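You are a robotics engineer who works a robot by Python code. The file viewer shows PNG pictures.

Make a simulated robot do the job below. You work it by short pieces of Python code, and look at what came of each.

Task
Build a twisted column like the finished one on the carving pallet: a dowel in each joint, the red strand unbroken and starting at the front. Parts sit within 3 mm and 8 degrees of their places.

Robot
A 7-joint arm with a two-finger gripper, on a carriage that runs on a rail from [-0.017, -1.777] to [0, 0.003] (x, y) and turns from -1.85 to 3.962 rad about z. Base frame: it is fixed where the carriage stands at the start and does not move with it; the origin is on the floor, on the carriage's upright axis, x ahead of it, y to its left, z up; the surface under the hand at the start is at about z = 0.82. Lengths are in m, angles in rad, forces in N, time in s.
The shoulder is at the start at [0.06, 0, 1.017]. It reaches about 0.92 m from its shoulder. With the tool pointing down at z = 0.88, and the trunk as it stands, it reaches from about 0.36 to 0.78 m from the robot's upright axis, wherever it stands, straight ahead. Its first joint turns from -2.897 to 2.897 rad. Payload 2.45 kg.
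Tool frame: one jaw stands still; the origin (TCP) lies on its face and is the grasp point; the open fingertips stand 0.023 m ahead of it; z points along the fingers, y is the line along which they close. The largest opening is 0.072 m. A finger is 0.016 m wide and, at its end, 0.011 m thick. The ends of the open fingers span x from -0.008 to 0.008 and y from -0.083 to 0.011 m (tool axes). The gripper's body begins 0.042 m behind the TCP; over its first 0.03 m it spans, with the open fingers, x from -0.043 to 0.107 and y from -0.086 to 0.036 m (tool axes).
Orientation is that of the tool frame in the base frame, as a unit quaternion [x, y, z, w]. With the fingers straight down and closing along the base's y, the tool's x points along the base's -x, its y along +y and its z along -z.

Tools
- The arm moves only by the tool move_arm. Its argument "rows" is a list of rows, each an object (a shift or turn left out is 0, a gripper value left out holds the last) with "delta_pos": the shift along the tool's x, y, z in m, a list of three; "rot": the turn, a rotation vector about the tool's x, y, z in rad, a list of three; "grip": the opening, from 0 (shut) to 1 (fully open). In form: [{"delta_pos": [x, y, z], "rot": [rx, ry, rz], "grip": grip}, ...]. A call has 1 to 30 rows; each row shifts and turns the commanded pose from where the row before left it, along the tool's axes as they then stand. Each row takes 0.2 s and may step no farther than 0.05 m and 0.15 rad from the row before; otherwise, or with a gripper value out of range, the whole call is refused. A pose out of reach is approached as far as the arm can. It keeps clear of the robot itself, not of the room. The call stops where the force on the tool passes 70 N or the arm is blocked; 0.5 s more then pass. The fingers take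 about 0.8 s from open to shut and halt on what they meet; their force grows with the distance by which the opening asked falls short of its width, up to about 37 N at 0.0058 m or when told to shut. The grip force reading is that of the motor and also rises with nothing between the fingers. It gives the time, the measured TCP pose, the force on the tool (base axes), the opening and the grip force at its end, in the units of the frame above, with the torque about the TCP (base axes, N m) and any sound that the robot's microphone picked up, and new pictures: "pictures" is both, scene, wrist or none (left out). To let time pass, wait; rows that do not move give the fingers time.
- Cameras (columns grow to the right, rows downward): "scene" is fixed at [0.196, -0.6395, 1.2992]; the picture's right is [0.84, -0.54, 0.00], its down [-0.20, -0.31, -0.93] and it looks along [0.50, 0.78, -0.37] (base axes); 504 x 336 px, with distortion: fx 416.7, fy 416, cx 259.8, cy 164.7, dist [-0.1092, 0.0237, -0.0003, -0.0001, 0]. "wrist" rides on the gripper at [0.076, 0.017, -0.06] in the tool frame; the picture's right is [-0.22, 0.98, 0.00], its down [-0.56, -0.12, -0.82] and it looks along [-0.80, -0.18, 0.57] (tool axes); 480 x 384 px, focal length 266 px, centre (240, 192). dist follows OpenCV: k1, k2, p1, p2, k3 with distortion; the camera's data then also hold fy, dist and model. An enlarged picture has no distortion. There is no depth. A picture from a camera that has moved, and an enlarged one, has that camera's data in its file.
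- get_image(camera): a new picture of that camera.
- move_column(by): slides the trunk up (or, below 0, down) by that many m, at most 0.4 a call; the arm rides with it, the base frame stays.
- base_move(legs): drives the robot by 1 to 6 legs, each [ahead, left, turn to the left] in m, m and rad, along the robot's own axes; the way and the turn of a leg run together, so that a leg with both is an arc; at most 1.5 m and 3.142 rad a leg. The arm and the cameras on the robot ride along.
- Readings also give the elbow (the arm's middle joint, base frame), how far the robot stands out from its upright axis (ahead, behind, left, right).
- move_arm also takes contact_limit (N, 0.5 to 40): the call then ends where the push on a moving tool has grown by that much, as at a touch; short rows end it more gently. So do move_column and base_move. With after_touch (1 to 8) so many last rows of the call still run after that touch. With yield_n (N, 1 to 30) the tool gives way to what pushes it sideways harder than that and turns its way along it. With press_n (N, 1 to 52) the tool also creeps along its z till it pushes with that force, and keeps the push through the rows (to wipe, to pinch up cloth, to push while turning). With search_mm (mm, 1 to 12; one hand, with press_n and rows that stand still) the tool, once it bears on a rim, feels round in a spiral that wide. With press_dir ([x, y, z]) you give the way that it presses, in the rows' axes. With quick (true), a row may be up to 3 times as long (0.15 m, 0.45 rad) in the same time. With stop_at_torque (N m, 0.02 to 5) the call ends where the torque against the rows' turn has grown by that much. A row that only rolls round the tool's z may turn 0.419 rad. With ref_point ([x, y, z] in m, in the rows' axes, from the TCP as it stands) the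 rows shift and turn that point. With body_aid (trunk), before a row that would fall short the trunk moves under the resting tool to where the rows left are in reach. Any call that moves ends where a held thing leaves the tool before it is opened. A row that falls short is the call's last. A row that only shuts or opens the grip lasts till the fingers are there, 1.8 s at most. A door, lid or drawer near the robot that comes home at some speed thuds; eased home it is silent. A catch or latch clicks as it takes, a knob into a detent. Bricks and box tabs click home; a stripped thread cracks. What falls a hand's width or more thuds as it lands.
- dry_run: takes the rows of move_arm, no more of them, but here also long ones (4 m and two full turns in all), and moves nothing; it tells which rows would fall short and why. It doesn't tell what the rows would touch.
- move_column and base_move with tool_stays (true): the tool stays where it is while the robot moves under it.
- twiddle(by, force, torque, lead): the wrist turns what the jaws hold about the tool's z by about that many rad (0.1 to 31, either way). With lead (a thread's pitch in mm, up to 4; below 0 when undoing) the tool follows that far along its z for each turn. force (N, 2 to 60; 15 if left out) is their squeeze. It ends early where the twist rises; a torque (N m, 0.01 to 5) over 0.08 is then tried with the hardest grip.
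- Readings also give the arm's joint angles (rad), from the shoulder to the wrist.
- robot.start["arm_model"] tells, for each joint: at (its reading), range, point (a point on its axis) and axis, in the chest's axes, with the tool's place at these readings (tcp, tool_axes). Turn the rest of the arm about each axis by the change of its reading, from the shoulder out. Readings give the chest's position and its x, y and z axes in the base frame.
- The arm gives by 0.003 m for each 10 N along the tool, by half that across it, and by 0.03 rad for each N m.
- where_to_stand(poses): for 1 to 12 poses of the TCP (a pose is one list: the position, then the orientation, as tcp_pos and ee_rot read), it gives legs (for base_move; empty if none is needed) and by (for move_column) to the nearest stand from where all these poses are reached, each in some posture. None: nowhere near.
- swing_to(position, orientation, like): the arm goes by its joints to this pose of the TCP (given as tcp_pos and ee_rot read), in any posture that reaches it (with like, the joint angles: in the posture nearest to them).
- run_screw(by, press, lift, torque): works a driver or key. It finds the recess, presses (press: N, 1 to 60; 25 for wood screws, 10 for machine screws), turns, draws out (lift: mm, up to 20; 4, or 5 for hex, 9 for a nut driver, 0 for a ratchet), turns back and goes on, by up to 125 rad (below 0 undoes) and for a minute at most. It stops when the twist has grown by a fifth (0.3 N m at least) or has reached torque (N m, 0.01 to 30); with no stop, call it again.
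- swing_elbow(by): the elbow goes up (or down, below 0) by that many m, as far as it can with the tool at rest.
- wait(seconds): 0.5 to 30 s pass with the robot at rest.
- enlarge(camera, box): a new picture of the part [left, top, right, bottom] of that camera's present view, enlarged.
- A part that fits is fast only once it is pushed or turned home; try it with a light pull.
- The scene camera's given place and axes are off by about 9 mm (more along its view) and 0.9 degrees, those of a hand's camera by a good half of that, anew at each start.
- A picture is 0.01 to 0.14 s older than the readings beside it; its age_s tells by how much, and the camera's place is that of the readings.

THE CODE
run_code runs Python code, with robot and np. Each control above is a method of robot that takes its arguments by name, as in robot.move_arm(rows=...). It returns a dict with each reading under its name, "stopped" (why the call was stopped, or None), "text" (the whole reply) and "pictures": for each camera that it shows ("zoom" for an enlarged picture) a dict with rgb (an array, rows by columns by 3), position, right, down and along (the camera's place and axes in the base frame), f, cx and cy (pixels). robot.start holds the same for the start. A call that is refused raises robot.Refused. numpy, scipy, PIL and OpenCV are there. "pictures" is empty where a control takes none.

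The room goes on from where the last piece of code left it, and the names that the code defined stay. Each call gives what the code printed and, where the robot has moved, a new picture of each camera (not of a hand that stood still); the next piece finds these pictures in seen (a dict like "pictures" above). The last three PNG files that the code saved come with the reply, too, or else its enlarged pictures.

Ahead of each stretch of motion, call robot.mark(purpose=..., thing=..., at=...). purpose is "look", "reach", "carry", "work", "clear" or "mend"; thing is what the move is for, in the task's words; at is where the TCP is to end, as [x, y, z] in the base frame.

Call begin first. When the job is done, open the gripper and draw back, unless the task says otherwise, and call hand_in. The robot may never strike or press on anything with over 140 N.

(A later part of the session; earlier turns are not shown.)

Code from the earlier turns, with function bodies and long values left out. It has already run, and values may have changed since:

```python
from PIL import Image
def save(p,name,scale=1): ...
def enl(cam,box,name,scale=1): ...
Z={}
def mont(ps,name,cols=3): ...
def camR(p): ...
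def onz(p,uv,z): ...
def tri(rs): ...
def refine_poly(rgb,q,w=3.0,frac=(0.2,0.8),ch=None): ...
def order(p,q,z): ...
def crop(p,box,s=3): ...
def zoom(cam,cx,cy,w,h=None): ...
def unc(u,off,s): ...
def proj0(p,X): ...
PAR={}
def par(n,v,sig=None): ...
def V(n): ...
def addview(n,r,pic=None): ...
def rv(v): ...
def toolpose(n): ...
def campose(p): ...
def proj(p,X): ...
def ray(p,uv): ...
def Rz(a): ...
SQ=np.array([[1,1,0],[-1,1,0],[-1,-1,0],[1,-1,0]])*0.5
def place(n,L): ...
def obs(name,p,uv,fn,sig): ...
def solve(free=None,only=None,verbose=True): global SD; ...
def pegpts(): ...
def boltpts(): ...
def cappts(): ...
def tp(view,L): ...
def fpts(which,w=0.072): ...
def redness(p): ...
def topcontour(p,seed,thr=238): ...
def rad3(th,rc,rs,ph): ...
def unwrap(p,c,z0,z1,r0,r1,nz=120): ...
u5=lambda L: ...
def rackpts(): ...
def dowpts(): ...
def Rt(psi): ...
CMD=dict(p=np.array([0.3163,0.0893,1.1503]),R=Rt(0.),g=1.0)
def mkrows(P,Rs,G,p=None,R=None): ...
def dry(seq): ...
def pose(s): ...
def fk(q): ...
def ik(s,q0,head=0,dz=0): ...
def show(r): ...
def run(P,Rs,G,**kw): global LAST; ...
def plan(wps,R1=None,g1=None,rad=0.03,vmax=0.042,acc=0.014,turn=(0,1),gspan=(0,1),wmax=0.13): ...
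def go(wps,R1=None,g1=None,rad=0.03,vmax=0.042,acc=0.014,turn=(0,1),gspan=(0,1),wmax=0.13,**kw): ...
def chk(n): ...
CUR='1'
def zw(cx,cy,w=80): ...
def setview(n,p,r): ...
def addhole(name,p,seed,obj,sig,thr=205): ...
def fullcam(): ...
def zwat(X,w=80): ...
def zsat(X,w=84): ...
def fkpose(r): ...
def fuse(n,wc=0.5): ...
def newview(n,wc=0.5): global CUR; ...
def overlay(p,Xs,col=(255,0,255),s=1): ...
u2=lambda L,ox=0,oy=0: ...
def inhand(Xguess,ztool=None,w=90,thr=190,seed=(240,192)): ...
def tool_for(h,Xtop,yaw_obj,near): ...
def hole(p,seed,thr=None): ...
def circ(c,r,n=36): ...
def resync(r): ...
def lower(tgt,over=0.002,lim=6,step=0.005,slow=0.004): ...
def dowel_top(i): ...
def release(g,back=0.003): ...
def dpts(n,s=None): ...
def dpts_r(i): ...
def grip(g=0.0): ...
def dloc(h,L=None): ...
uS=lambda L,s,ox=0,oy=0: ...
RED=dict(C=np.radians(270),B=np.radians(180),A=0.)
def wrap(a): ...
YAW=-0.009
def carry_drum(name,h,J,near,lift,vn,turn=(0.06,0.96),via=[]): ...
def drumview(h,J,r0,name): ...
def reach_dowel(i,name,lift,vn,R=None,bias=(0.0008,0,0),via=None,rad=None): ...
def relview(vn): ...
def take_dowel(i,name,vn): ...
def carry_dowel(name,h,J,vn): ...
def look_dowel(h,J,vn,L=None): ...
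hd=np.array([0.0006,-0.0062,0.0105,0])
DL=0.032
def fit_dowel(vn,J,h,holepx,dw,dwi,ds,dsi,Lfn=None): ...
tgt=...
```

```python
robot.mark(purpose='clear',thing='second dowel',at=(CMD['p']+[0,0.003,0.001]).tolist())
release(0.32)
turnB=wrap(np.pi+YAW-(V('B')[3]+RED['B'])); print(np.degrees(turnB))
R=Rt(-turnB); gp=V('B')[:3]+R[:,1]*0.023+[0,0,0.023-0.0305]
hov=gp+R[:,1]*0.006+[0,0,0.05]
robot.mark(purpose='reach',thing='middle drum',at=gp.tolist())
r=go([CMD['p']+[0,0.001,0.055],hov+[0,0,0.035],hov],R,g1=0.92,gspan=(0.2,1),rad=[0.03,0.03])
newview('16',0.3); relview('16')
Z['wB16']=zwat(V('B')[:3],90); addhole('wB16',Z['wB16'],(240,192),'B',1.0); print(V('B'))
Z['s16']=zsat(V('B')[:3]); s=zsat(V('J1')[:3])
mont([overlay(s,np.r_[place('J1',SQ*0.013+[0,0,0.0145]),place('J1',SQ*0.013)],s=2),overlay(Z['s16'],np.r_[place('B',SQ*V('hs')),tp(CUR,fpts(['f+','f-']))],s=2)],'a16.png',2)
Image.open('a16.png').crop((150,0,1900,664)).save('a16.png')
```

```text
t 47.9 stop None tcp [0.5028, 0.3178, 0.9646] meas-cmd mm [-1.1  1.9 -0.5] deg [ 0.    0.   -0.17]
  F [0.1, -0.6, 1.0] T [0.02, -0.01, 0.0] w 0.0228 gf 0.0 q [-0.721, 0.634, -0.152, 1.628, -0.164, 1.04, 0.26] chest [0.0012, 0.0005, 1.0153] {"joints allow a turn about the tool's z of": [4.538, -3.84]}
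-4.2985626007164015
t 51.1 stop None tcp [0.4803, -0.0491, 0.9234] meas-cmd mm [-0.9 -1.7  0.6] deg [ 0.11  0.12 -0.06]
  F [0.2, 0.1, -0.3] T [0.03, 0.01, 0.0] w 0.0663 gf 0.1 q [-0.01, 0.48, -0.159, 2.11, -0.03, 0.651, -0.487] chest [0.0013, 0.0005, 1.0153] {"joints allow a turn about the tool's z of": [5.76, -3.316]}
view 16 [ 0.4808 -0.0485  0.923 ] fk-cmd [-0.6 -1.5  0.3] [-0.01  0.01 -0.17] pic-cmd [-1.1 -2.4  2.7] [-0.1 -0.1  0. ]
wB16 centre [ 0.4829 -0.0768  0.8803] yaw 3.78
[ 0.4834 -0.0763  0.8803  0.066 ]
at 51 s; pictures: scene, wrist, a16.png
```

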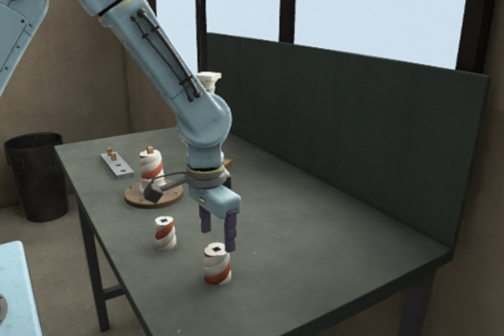

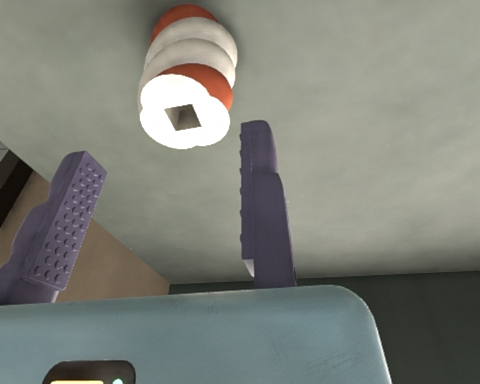

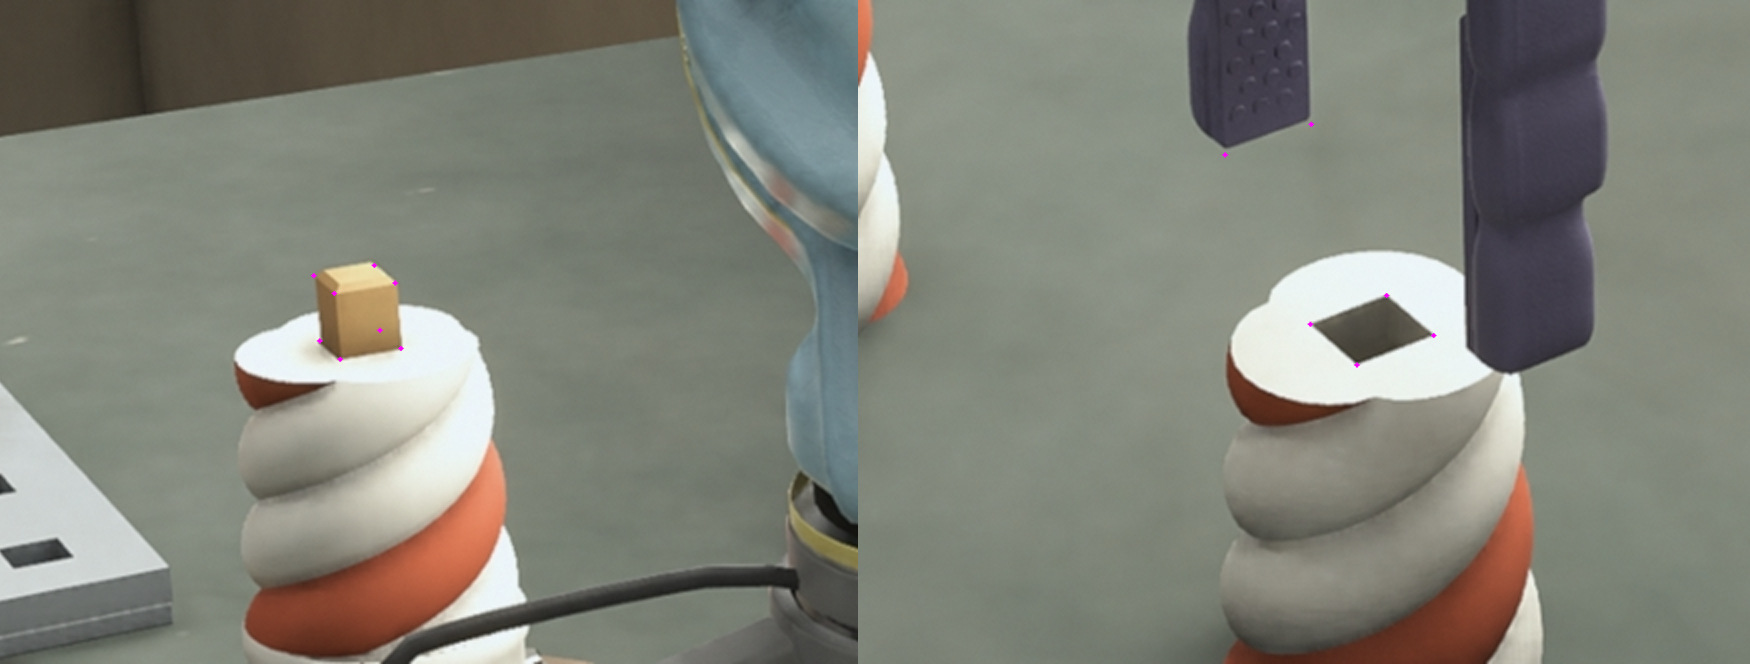

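```python
def take_drum(n,name,o,rad,vn):
    solve(['v_'+CUR],[o]); t,Rr=toolpose(CUR); bias=t-CMD['p']; print('bias',bias)
    R=CMD['R']; gp=V(n)[:3]+R[:,1]*rad+[0,0,0.023-DEPTH]-bias*0.7
    robot.mark(purpose='reach',thing=name,at=gp.tolist())
    P,Rs,G=plan([gp+R[:,1]*0.003+[0,0,0.008],gp],R,rad=0.006,acc=0.008)
    run(P+[gp],Rs+[R],G+[0.0]); newview(vn,0.3)
    return inhand(V(n)[:3],w=100)[0]
DEPTH=0.0305
hB=take_drum('B','middle drum','wB16',0.023,'17')
```

```text
v_16 [ 0.0005  0.0005 -0.      0.     -0.      0.    ] +- [0.0003 0.0001 0.0003 0.001  0.001  0.001 ]
{'wB16': 0.1}
bias [ 0.0001 -0.0006  0.0002]
t 53.6 stop None tcp [0.4816, -0.0513, 0.8729] meas-cmd mm [0.  1.7 0.3] deg [ 0.11  0.12 -0.06]
  F [-0.9, -0.5, -1.1] T [0.05, -0.01, -0.01] w 0.0449 gf 36.9 q [0.028, 0.588, -0.124, 2.129, 0.038, 0.501, -0.482] chest [0.0012, 0.0005, 1.0153] {"joints allow a turn about the tool's z of": [5.585, -3.491]}
view 17 [ 0.482  -0.0529  0.873 ] fk-cmd [0.6 0.1 0.5] [ 0.02 -0.04 -0.11] pic-cmd [-0.1 -0.8  1.3] [-0.05 -0.07  0.11]
 inhand z fixed [  1.13 -22.41  -7.31] [0.47] rms 0.19
 inhand z free [  0.97 -22.5   -7.19] [0.48] rms 0.09
 inhand 6dof [  0.95 -22.51  -7.17] [ 0.49  0.06 -0.04] rms 0.06
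 px [[-226.8, 5.2], [-165.2, 104.6], [-331.2, 123.5], [-411.3, 28.8]]
at 54 s; pictures: scene, wrist, 139_zoom.png
```

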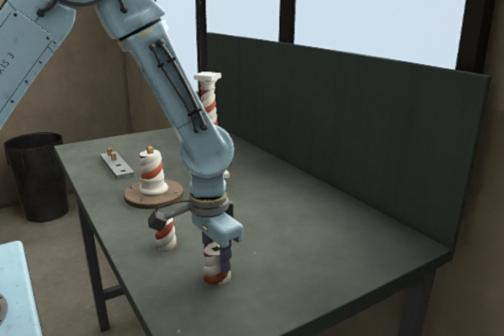

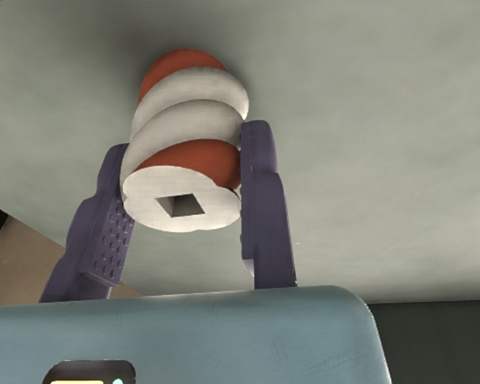

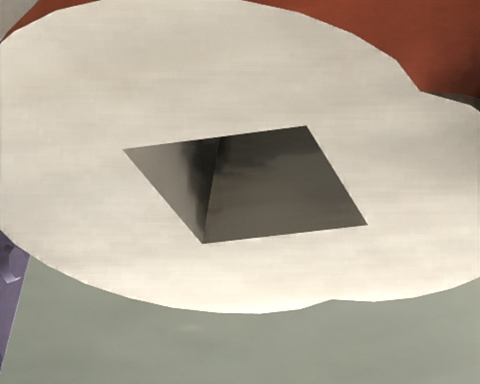

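```python
tgt,hB2=carry_drum('middle drum',hB,'J1',0,0.12,'18')
_=drumview(hB2,'J1',0.025,'a18.png')
Image.open('a18.png').crop((0,0,1800,900)).save('a18.png')
```

```text
goal [0.5036 0.3306 0.9909] -0.04194778269254238
t 57.3 stop None tcp [0.5038, 0.333, 1.0188] meas-cmd mm [ 0.2  2.4 -1.1] deg [-0.23  0.11  0.04]
  F [-0.1, -0.1, -1.0] T [0.02, 0.0, -0.01] w 0.0449 gf 36.6 q [-0.705, 0.586, -0.094, 1.52, -0.279, 1.222, 0.262] chest [0.0013, 0.0005, 1.0158] {"joints allow a turn about the tool's z of": [4.538, -3.665]}
view 18 [0.5034 0.3319 1.0207] fk-cmd [-0.3  2.   1.1] [-0.13  0.   -0.06] pic-cmd [0.4 1.5 0.6] [-0.26 -0.05  0.25]
 inhand z fixed [  1.12 -22.41  -7.31] [0.41] rms 0.21
 inhand z free [  0.96 -22.49  -7.2 ] [0.41] rms 0.09
 inhand 6dof [  0.93 -22.51  -7.18] [ 0.43  0.07 -0.04] rms 0.04
 px [[-252.0, 5.9], [-183.3, 116.4], [-367.7, 137.4], [-456.8, 32.3]]
axis error mm [-0.1628  1.3903]
at 57 s; pictures: scene, wrist, a18.png
```

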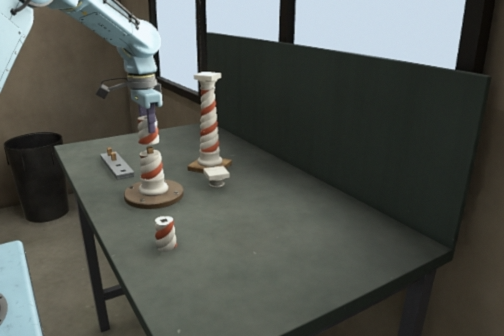

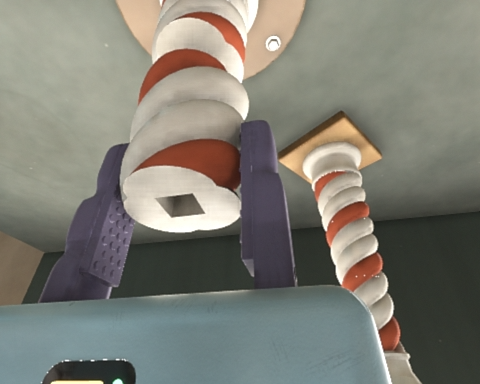

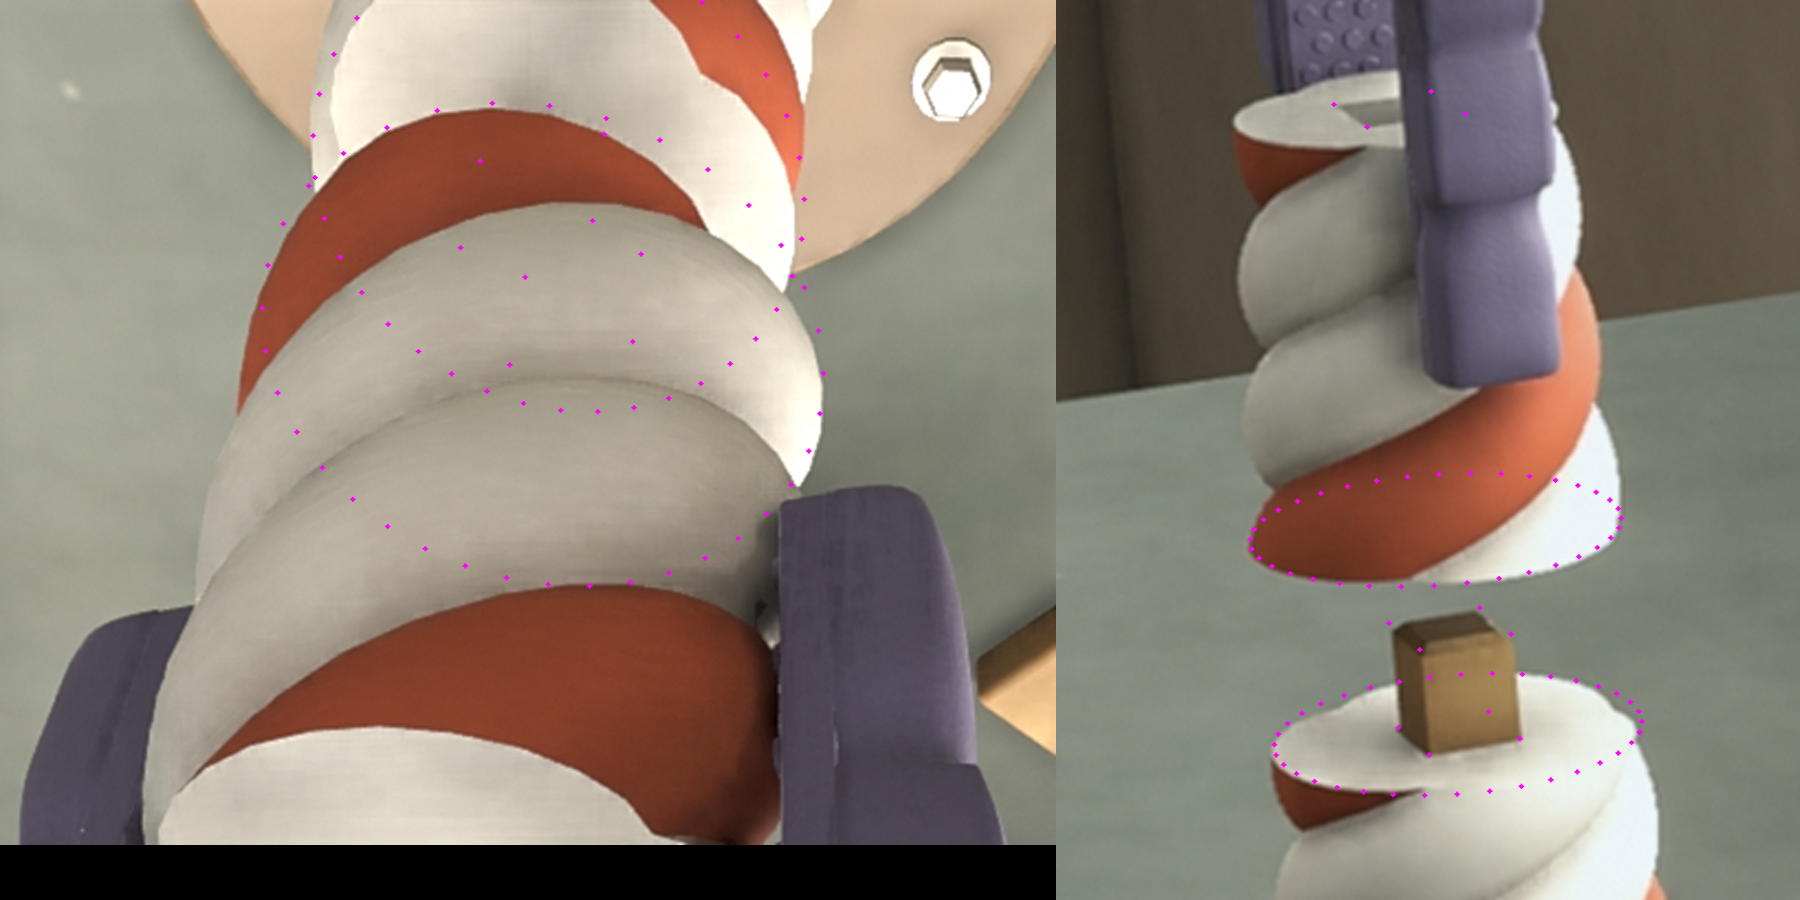

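```python
s18,w18=_
a=np.array([onz(Z['w15'],u,V('J1')[2]) for u in uS([(884,15),(240,145)],2.5)])
b=np.array([onz(w18,u,V('J1')[2]) for u in uS([(702,74),(342,20)],2.2)])
print(a-V('J1')[:3],(b-a)*1000)
t,Rr=toolpose(CUR); bot=t+Rr@(hB2[:3]+[0,0,0.06]); e=(V('J1')[:3]-bot)[:2]+np.clip((b-a).mean(0)[:2],-0.001,0.001)*[0.4,0.9]+[0.0002,0]; print('corr',e*1000)
tgt=np.r_[CMD['p'][:2]+e*0.9,tgt[2]]
robot.mark(purpose='carry',thing='middle drum',at=tgt.tolist())
r=lower(tgt)
newview('19',0.3); t,Rr=toolpose(CUR); h,p=inhand(t+Rr@hB[:3]); print(t+Rr@h[:3])
mont([crop(zsat(V('J1')[:3]+[0,0,0.01]),(100,0,400,332),3)],'a19.png',1)
```

```text
[[-0.0107  0.0186  0.    ]
 [-0.0111 -0.0186  0.    ]] [[  0.779   -1.0813   0.    ]
 [-10.6676   4.6805   0.    ]]
corr [-0.0503 -0.3562]
t 59.4 stop None tcp [0.5028, 0.331, 0.9907] meas-cmd mm [-0.7  0.8  1.8] deg [-0.11  0.    0.04]
  F [-0.6, 0.1, 4.3] T [-0.01, 0.0, 0.03] w 0.0449 gf 37.0 q [-0.717, 0.618, -0.113, 1.566, -0.229, 1.131, 0.272] chest [0.0, -0.0002, 1.0185] {"joints allow a turn about the tool's z of": [4.538, -3.84]}
  fk [0.5022 0.3313 0.9927] fk-cmd [-1.3  1.1  3.8] [-0.14  0.11  0.07]
  above goal mm 1.8
view 19 [0.5026 0.331  0.9916] fk-cmd [-1.3  1.1  3.8] [-0.14  0.11  0.07] pic-cmd [-0.5 -0.8  2.7] [-0.26 -0.13  0.25]
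 inhand z fixed [  1.12 -22.41  -7.31] [0.43] rms 0.22
 inhand z free [  0.95 -22.5   -7.19] [0.43] rms 0.11
 inhand 6dof [  0.91 -22.52  -7.16] [ 0.45  0.09 -0.06] rms 0.04
 px [[-251.9, 5.8], [-183.4, 116.4], [-367.7, 137.4], [-456.8, 32.3]]
[0.5015 0.3086 0.9989]
at 59 s; pictures: scene, wrist, a19.png
```

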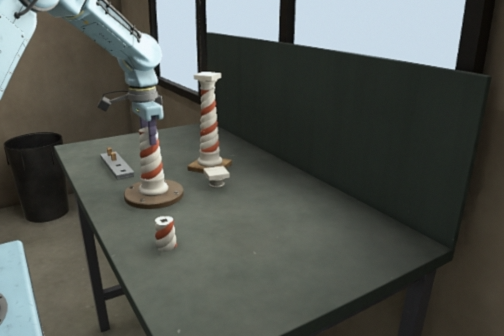

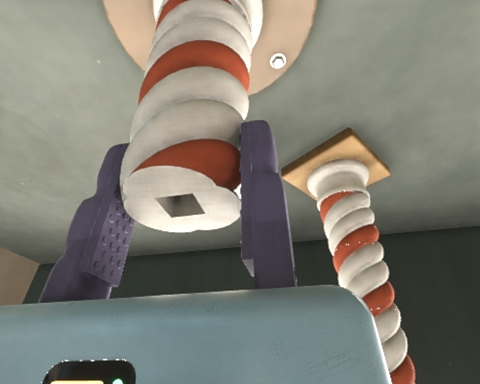

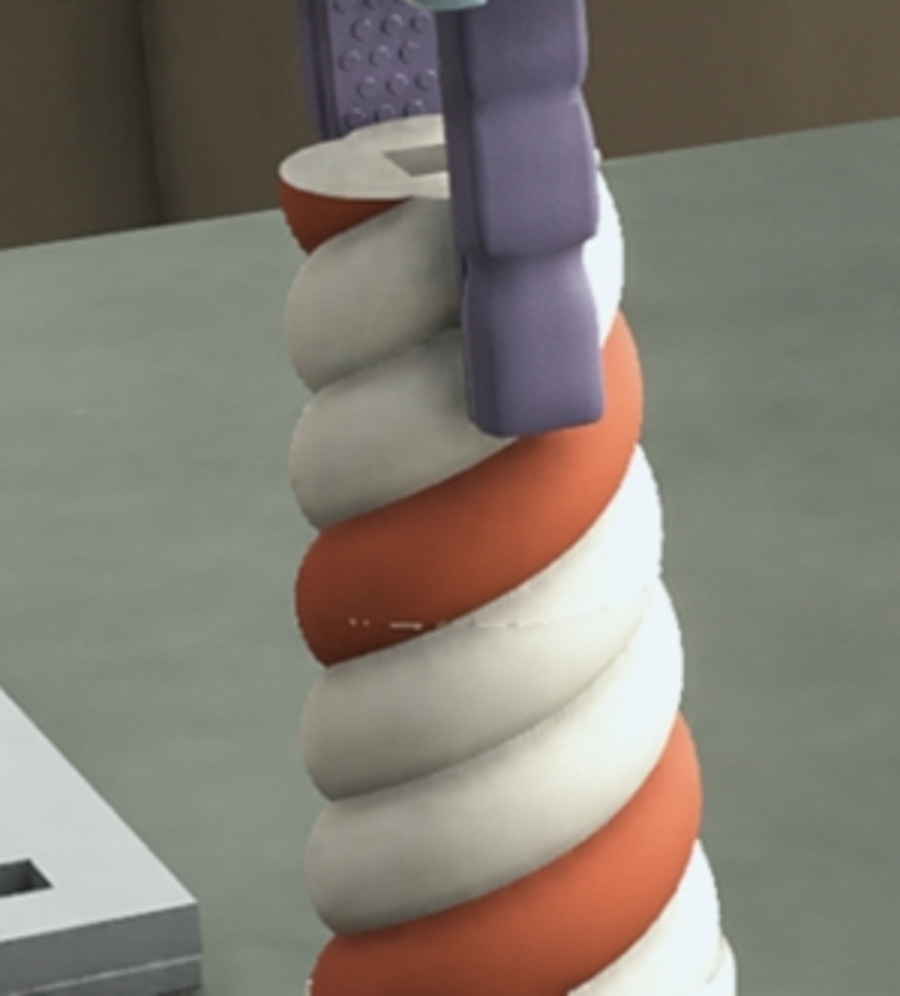

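```python
def fkpose(r):
    tf,Rf,_=fk(r['joint angles']); dz=0.09-r['trunk travel left (down, up)'][1]
    U,_,Vt=np.linalg.svd(Rf)
    return tf+[0,0,1.017+(dz if abs(dz)>0.002 else 0)],U@Vt
print(LAST['trunk travel left (down, up)'])
par('J2',np.r_[0.5023,0.3083,0.9982,YAW])
d=dowel_top(2)
seq=[(0.503,0.335,1.055,0),(0.49,0.45,1.05,0),(d[0],d[1]+0.0096,0.93,-0.4),(d[0],d[1]+0.0096,0.89,-0.4),(d[0]+0.002,d[1]+0.008,0.869,-0.4)]
rows=mkrows([np.array(s[:3]) for s in seq],[Rt(np.radians(s[3])) for s in seq],[None]*len(seq)); dr=robot.dry_run(rows=rows); print(dr)
print(ik(seq[3],np.array(LAST['joint angles'])))
```

```text
[-0.5, 0.09]
{'stopped': None, 'text': 'every row is in reach', 'every row is in reach': '', 'pictures': {}}
(array([-0.995 ,  1.2609, -0.1526,  0.5309, -0.3348,  1.6192,  0.4396]), np.float64(0.00013776830235298165))
at 59 s; pictures: scene, wrist
```

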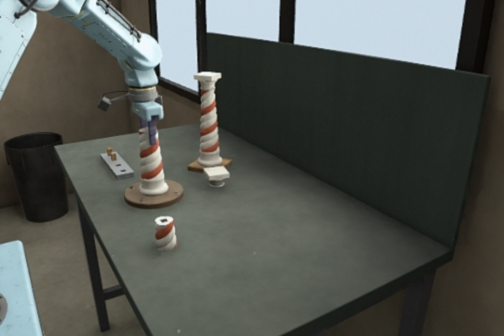

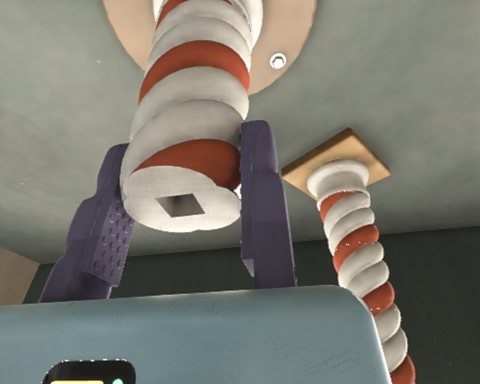

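```python
robot.mark(purpose='clear',thing='middle drum',at=(CMD['p']+[0,0.003,0.001]).tolist())
release(0.79)
gp=reach_dowel(2,'third dowel',0.065,'20',bias=(-0.001,0,0),via=[np.array([0.49,0.46,1.05])])
s=zsat(V('J2')[:3]); addhole('sJ2',s,proj(s,V('J2')[:3])[0],'J2',0.6)
Z['wd3']=zwat(dowel_top(3)-[0,0,0.008],110)
mont([overlay(Z['w20'],dpts_r(2),s=2),overlay(Z['wd3'],dpts_r(3),s=2)],'a20.png',2)
```

```text
t 60.9 stop None tcp [0.5044, 0.3321, 0.9893] meas-cmd mm [ 0.9 -1.1 -0.6] deg [-0.23  0.11  0.04]
  F [-0.4, 0.3, 0.3] T [0.05, 0.01, -0.01] w 0.0569 gf 0.0 q [-0.719, 0.623, -0.113, 1.559, -0.23, 1.133, 0.276] chest [0.0002, -0.0002, 1.0184] {"joints allow a turn about the tool's z of": [4.538, -3.84]}
t 64.0 stop None tcp [0.4747, 0.5929, 0.8906] meas-cmd mm [-1.3  0.9 -0.6] deg [ 0.11 -0.11  0.26]
  F [0.6, -0.3, 0.1] T [0.02, 0.0, 0.01] w 0.0259 gf 0.2 q [-0.983, 1.267, -0.101, 0.511, -0.389, 1.628, 0.447] chest [0.0002, -0.0001, 1.0184] {"joints allow a turn about the tool's z of": [2.793, -3.491]}
view 20 [0.4756 0.5932 0.8917] fk-cmd [-0.6  1.6  0.8] [ 0.18 -0.15  0.29] pic-cmd [-0.5  0.7  1.3] [ 0.06 -0.26  0.57]
sJ2 centre [0.5021 0.308  0.9982] yaw -0.45
at 64 s; pictures: scene, wrist, a20.png
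```

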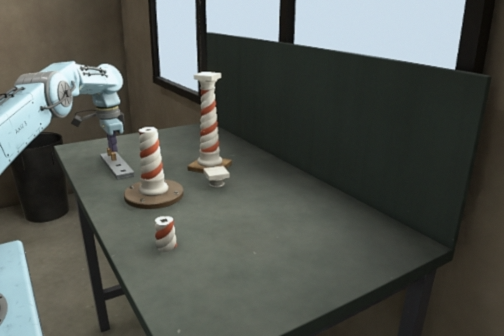

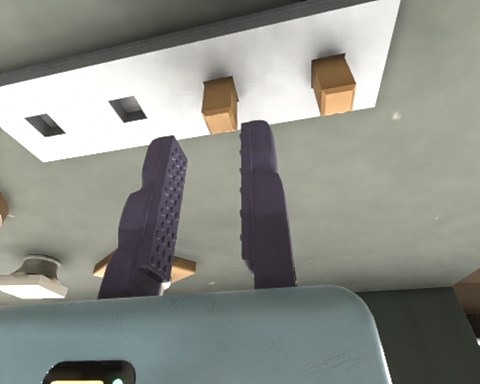

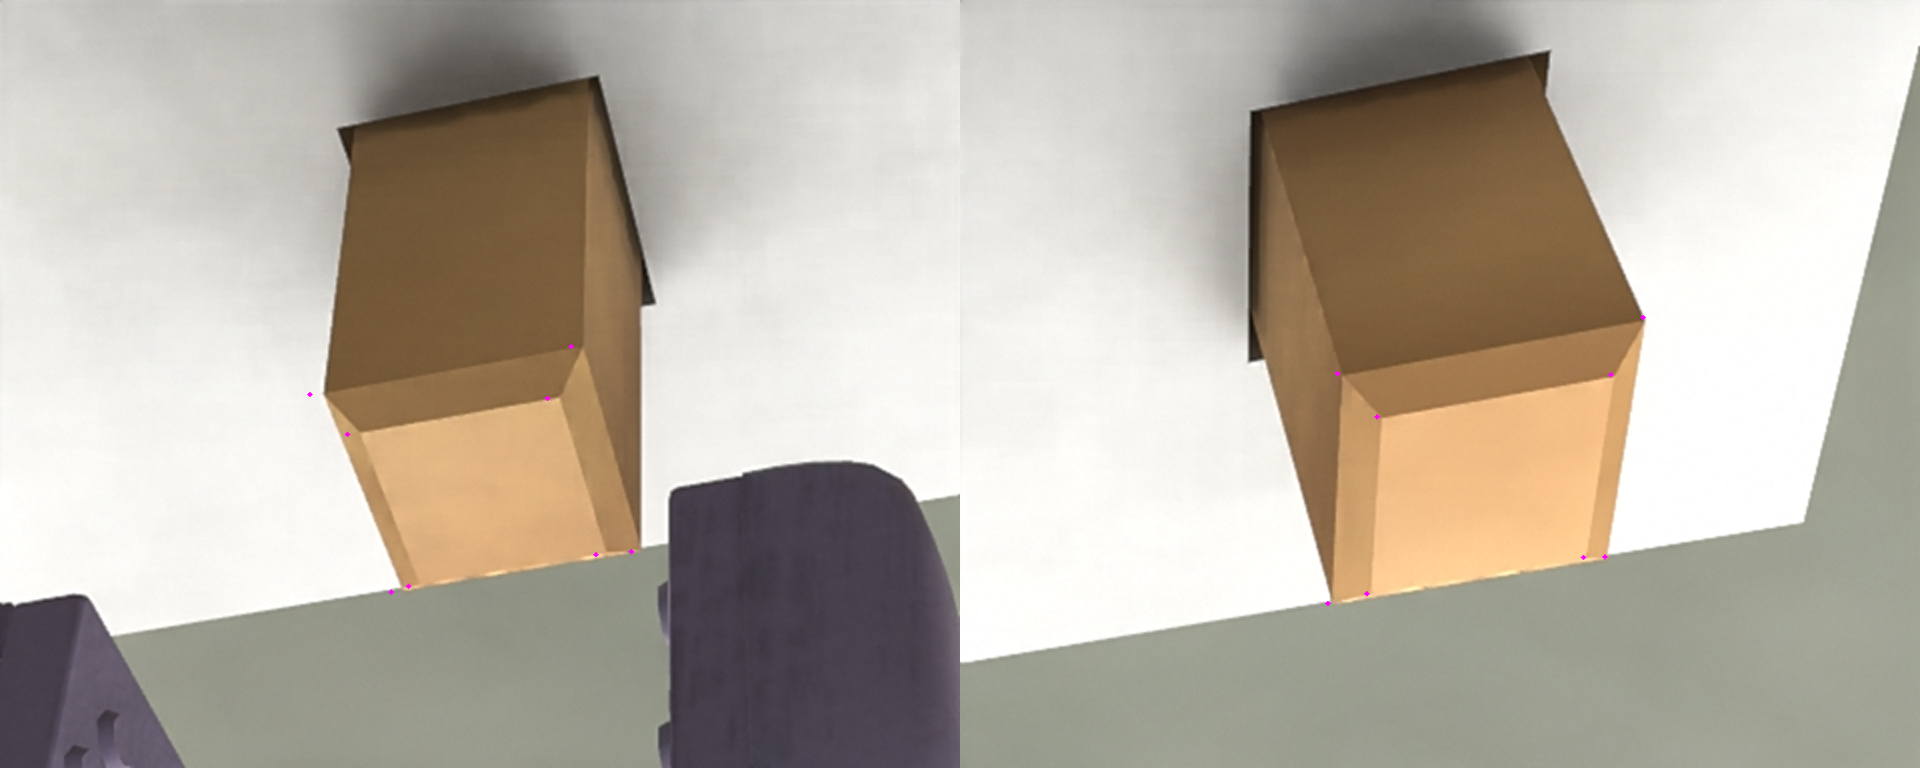

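```python
relview('20')
obs('wd20',Z['w20'],u2([(641,549),(403,590),(324,393),(583,346),(361,433),(560,396)]),lambda:dpts_r(2)[[0,3,2,1,6,5]],1.0)
obs('wd20b',Z['wd3'],u2([(1608,557),(1332,603),(1342,374),(1644,318),(1380,417),(1612,375)],960),lambda:dpts_r(3)[[0,3,2,1,6,5]],1.0)
solve(['v_20'],['wd20','wd20b'])
take_dowel(2,'third dowel','21')
assert 0.0105<LAST['width']<0.0135
hd=np.array([0.0,-0.0062,0.011,0])
def carry_dowel(name,h,J,vn):
    tgt,R,psi=tool_for(h,V(J)[:3]+[0,0,DL-0.016],YAW,0); tgt=tgt+[0.0008,-0.001,0]
    robot.mark(purpose='carry',thing=name,at=tgt.tolist())
    p=CMD['p']; apex=tgt+[0,0,0.055]
    go([p+[0,0,0.065],np.r_[0.7*tgt[:2]+0.3*p[:2],apex[2]],apex,tgt+[0,0,0.028]],R,rad=[0.04,0.05,0.022],vmax=0.04,acc=0.010)
    look_dowel(h,J,vn); return tgt
tgt=carry_dowel('third dowel',hd,'J2','22')
```

```text
v_20 [-0.0007 -0.0004  0.0008 -0.      0.0002 -0.    ] +- [0.0001 0.     0.0001 0.0009 0.001  0.0008]
{'wd20': 0.3, 'wd20b': 0.4}
bias [-1.1435  0.7604  1.3895]
t 65.7 stop None tcp [0.4751, 0.5876, 0.8673] meas-cmd mm [-0.8 -0.8 -0.8] deg [ 0.11 -0.23 -0.31]
  F [-0.5, 0.2, -0.4] T [0.03, 0.0, 0.0] w 0.0117 gf 36.4 q [-0.979, 1.258, -0.089, 0.606, -0.356, 1.517, 0.496] chest [0.0002, -0.0001, 1.0184] {"joints allow a turn about the tool's z of": [2.793, -3.665]}
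view 21 [0.4759 0.588  0.8678] fk-cmd [ 0.  -0.6 -0.4] [ 0.12 -0.2  -0.32] pic-cmd [-0.9 -1.9 -0.1] [ 0.12 -0.2   0.03]
t 69.0 stop None tcp [0.5031, 0.3121, 1.0508] meas-cmd mm [-0.1 -1.4 -2.4] deg [-0.11  0.    0.06]
  F [-0.7, -0.6, -0.5] T [-0.01, 0.02, 0.0] w 0.0117 gf 36.7 q [-0.686, 0.529, -0.11, 1.52, -0.3, 1.292, 0.213] chest [0.0002, -0.0002, 1.0184] {"joints allow a turn about the tool's z of": [4.538, -3.665]}
view 22 [0.5037 0.3126 1.0527] fk-cmd [ 0.8 -1.3 -0.7] [-0.09 -0.01 -0.08] pic-cmd [ 0.3 -1.8 -0.9] [-0.19 -0.06  0.23]
at 69 s; pictures: scene, wrist, a21.png, a22.png
```

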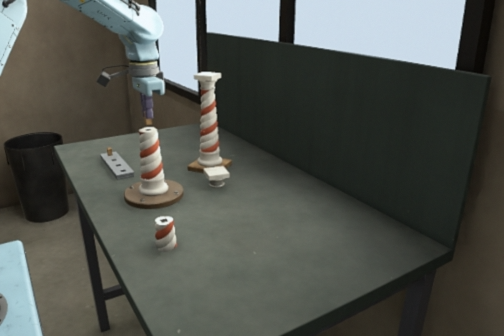

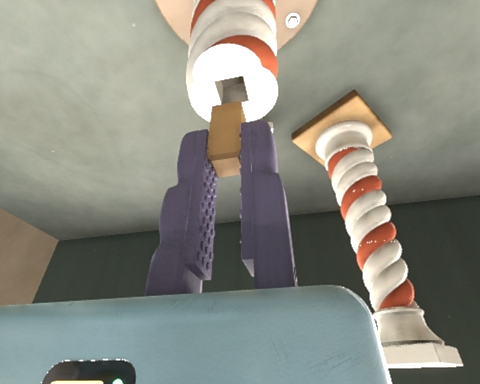

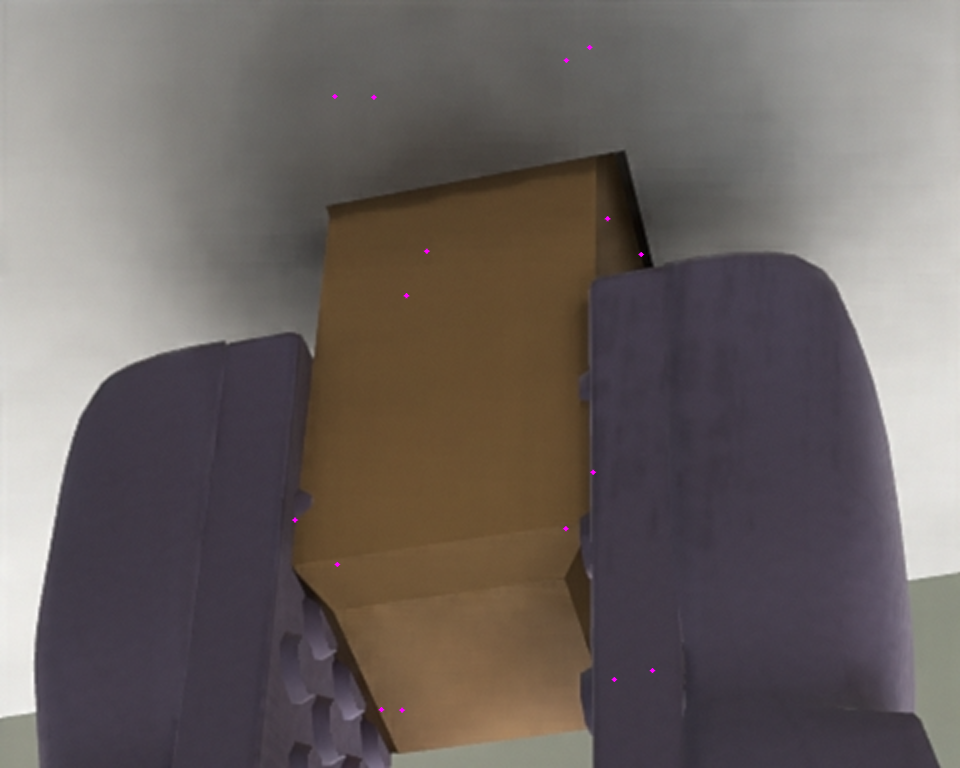

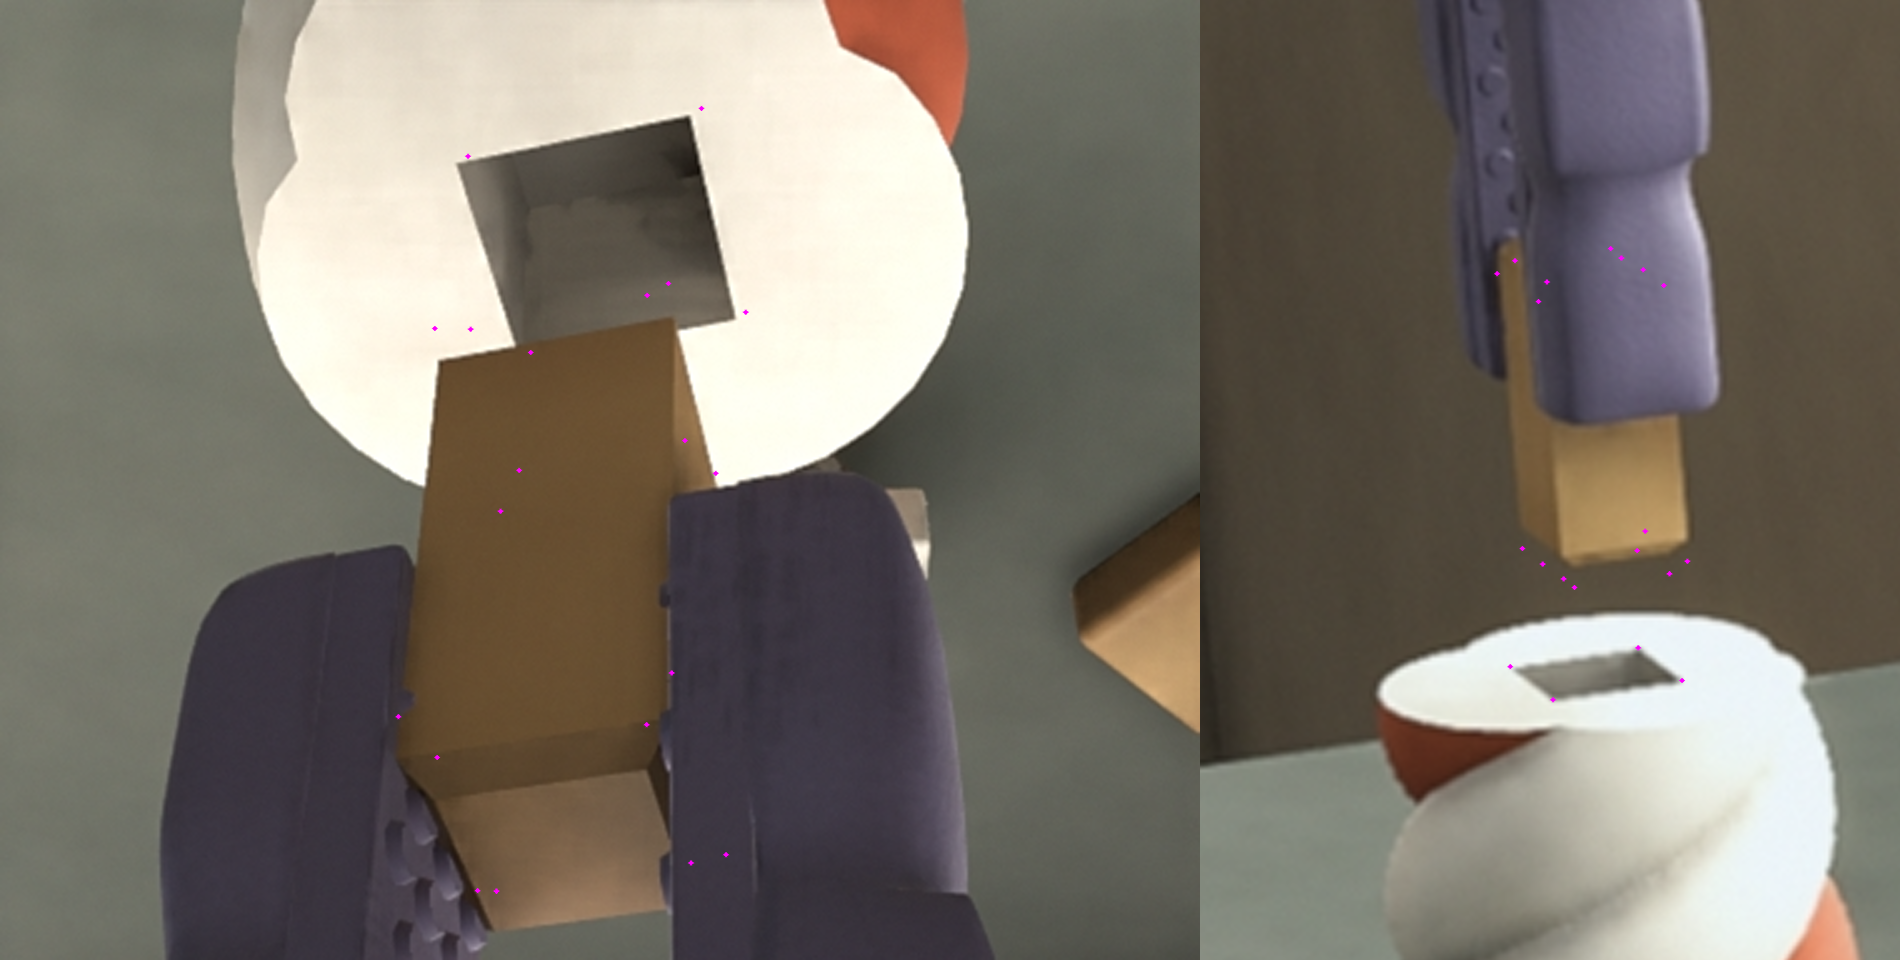

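```python
hd=np.array([-0.0003,-0.0062,0.009,0])
tgt=fit_dowel('22','J2',hd,[(736,318),(691,116),(456,164)],[(673,317),(439,361),(398,761),(439,799),(647,770)],[8,11,7,3,0],[(1562,557),(1689,540),(1521,527)],[11,10,8])
assert np.linalg.norm(tgt[:2]-CMD['p'][:2])<0.003
tgt[2]-=0.0005
robot.mark(purpose='carry',thing='third dowel',at=tgt.tolist())
r=lower(tgt,lim=5,over=0.0015)
t=fkpose(r)[0]; print('stands out mm',(t[2]-V('h22')[2]-V('J2')[2])*1000)
```

```text
v_22 [-0.0002  0.0004 -0.0002  0.      0.     -0.    ] +- [0.0002 0.0005 0.0003 0.001  0.001  0.001 ]
J2 [ 0.5022  0.3081  0.9982 -0.0084] +- [0.0002 0.0005 0.0002 0.0055]
h22 [-0.0005 -0.0061  0.0087] +- [0.0002 0.0001 0.0002]
{'wh22': 0.4, 'wd22': 1.0, 'sd22': 0.4, 'sJ2': 0.5}
err mm [ -1.7172   1.2984 -13.5446]
t 71.1 stop None tcp [0.5021, 0.3154, 1.0213] meas-cmd mm [ 0.5  0.7 -1.4] deg [-0.11  0.    0.06]
  F [-1.1, 0.5, -0.8] T [-0.03, -0.01, -0.01] w 0.0117 gf 37.1 q [-0.689, 0.557, -0.105, 1.567, -0.267, 1.199, 0.248] chest [0.0002, -0.0002, 1.0184] {"joints allow a turn about the tool's z of": [4.538, -3.665]}
  fk [0.5021 0.3146 1.0231] fk-cmd [ 0.5 -0.1  0.5] [-0.1  -0.07 -0.07]
  above goal mm -1.0
stands out mm 16.180826303024865
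at 71 s; pictures: scene, wrist
```

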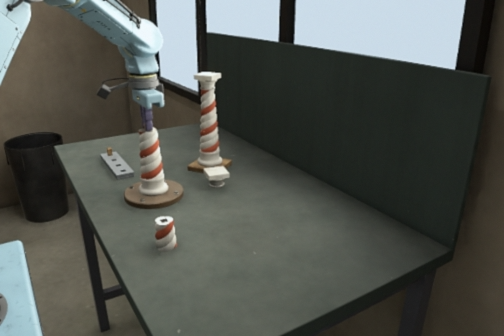

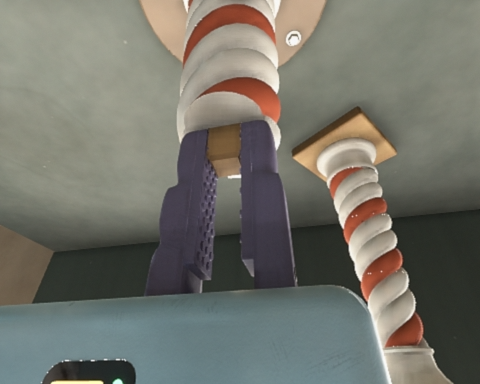

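```python
robot.mark(purpose='clear',thing='third dowel',at=(CMD['p']+[0,0.003,0.001]).tolist())
release(0.32)
R=Rt(V('A')[3]-np.pi/2); DEPTH=0.0355; gp=V('A')[:3]+R[:,1]*0.0196+[0,0,0.023-DEPTH]
hov=gp+R[:,1]*0.006+[0,0,0.055]
robot.mark(purpose='reach',thing='thin drum',at=gp.tolist())
r=go([CMD['p']+[0,0.001,0.06],hov+[0,0,0.045],hov],R,g1=0.85,gspan=(0.2,1),rad=[0.03,0.035],turn=(0.05,0.99),wmax=0.148)
newview('23',0.3); relview('23')
Z['wA23']=zwat(V('A')[:3],90); addhole('wA23',Z['wA23'],(240,192),'A',1.0); print(V('A'))
Z['s23']=zsat(V('A')[:3]); s=zsat(V('J2')[:3])
mont([overlay(s,np.r_[place('J2',SQ*0.013+[0,0,0.0145]),place('J2',SQ*0.013)],s=2),overlay(Z['s23'],np.r_[place('A',SQ*V('hs')),tp(CUR,fpts(['f+','f-']))],s=2)],'a23.png',2)
Image.open('a23.png').crop((150,0,1900,664)).save('a23.png')
```

```text
t 72.1 stop None tcp [0.5019, 0.3174, 1.0226] meas-cmd mm [ 0.3 -0.3 -1.1] deg [-0.11  0.    0.06]
  F [-0.3, -0.3, -0.7] T [0.03, -0.02, 0.0] w 0.0228 gf 0.0 q [-0.693, 0.562, -0.105, 1.559, -0.269, 1.208, 0.25] chest [0.0001, -0.0001, 1.0184] {"joints allow a turn about the tool's z of": [4.538, -3.665]}
t 75.9 stop None tcp [0.4663, 0.0696, 0.9217] meas-cmd mm [-1.3  0.1 -1.1] deg [-0.   -0.16 -0.01]
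  F [0.0, 1.1, 0.8] T [0.0, 0.01, 0.0] w 0.0609 gf 0.0 q [-0.527, 0.501, -0.454, 2.147, 0.23, 0.661, 1.192] chest [0.0004, -0.0001, 1.0184] {"joints allow a turn about the tool's z of": [3.84, -5.411]}
view 23 [0.4677 0.0692 0.9222] fk-cmd [ 0.1 -0.5 -0.9] [-0.   -0.24  0.08] pic-cmd [-1.3  1.5 -0.2] [ 0.05 -0.04  0.23]
wA23 centre [0.4415 0.0692 0.8803] yaw -0.52
[ 0.442   0.0698  0.8803 -0.0111]
at 76 s; pictures: scene, wrist, a23.png
```

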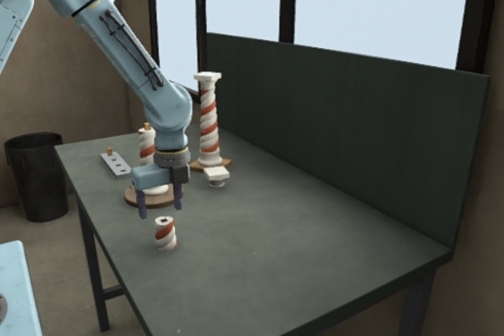

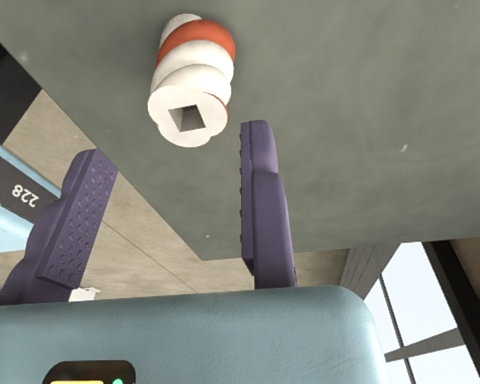

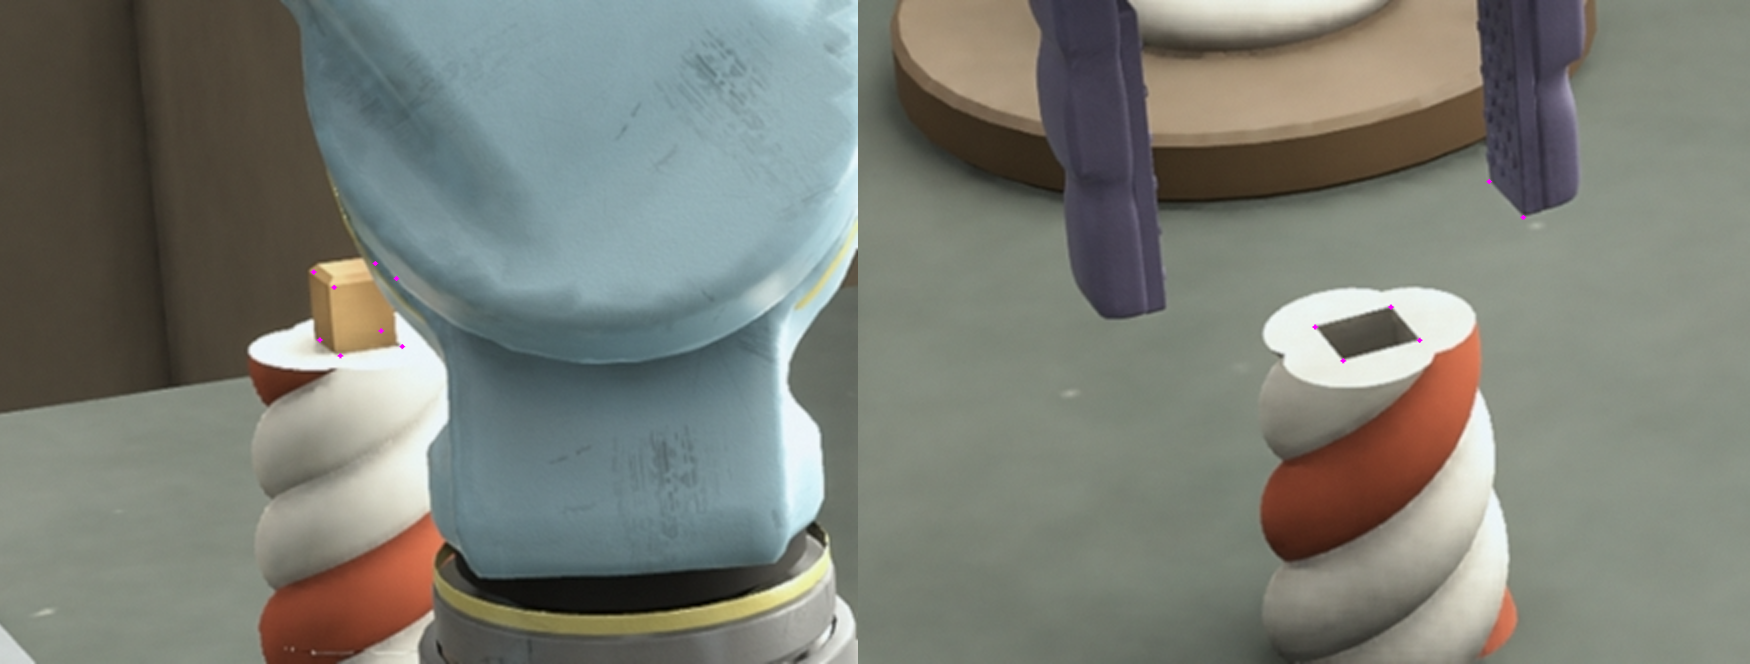

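```python
hA=take_drum('A','thin drum','wA23',0.0196,'24')
def plan_obj(h,wps,dpsi,N,rad):
    """path for the held part's top centre, with a turn about the vertical spread over the rows"""
    p0,R0_=CMD['p'].copy(),CMD['R']; CMD['p']=p0+R0_@h[:3]
    for vm in np.arange(0.045,0.005,-0.0005):
        C,_,_=plan(wps,rad=rad,vmax=vm,acc=0.008)
        if len(C)>=N: break
    CMD['p']=p0; n=len(C); w=np.ones(n); w[0]=0; w[1]=0.4; w[2]=0.8; w[-1]=0.25; w[-2]=0.7; a=np.cumsum(w)/w.sum()*dpsi
    Rs=[Rz(x)@R0_ for x in a]; P=[c-R@h[:3] for c,R in zip(C,Rs)]
    print('rows',n,'max turn',abs(dpsi)/w.sum()); return P,Rs,[None]*n
tgt,R,psi=tool_for(hA,V('J2')[:3]+[0,0,0.06],YAW,np.pi/2); psi0=np.arctan2(-CMD['R'][0,1],CMD['R'][1,1]); print(tgt,np.degrees([psi0,psi]))
c0=CMD['p']+CMD['R']@hA[:3]; c1=V('J2')[:3]+[0,0,0.06]
PL=plan_obj(hA,[c0+[0,0,0.19],c1+[0,0,0.062],c1+[0,0,0.029]],psi-psi0,25,[0.10,0.03])
print(robot.dry_run(rows=mkrows(*PL))['text'])
print(np.array([p+R@(hA[:3]+[0,0,0.06]) for p,R in zip(*PL[:2])])[10:].round(3))
```

```text
v_23 [ 0.0004  0.0003 -0.0004  0.     -0.0001 -0.0001] +- [0.0002 0.0003 0.0004 0.001  0.001  0.001 ]
{'wA23': 0.3}
bias [ 0.0005 -0.0001 -0.0011]
t 78.2 stop None tcp [0.462, 0.0699, 0.8688] meas-cmd mm [0.7 0.2 0.2] deg [-0.   -0.16  0.15]
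  F [0.4, 0.3, 0.1] T [-0.03, -0.01, 0.01] w 0.038 gf 36.5 q [-0.452, 0.6, -0.356, 2.192, 0.379, 0.489, 1.147] chest [0.0002, -0.0001, 1.0184] {"joints allow a turn about the tool's z of": [3.665, -5.585]}
view 24 [0.4617 0.0696 0.8688] fk-cmd [ 0.6 -0.1  0.4] [ 0.09 -0.23  0.03] pic-cmd [-0.3  2.   0.8] [ 0.04 -0.02  0.35]
 inhand z fixed [ -0.67 -18.01 -11.52] [4.98] rms 17.41
 inhand z free [-15.19 -24.39  -2.29] [5.13] rms 11.82
 inhand 6dof [-20.61 -26.76   0.99] [  4.89   4.08 -10.76] rms 8.89
 px [[-177.2, 63.2], [-120.5, 157.8], [-288.8, 176.3], [-307.2, 78.7]]
[0.4843 0.306  1.0467] [-90.6356  94.463 ]
rows 25 max turn 0.14585013801869953
every row is in reach
[[0.451 0.102 1.   ]
 [0.455 0.116 1.011]
 [0.459 0.133 1.02 ]
 [0.463 0.15  1.026]
 [0.468 0.168 1.031]
 [0.472 0.186 1.035]
 [0.477 0.204 1.038]
 [0.481 0.222 1.042]
 [0.486 0.241 1.046]
 [0.49  0.259 1.05 ]
 [0.495 0.277 1.054]
 [0.499 0.295 1.054]
 [0.502 0.307 1.041]
 [0.502 0.308 1.03 ]
 [0.502 0.308 1.027]]
at 78 s; pictures: scene, wrist, 180_zoom.png
```

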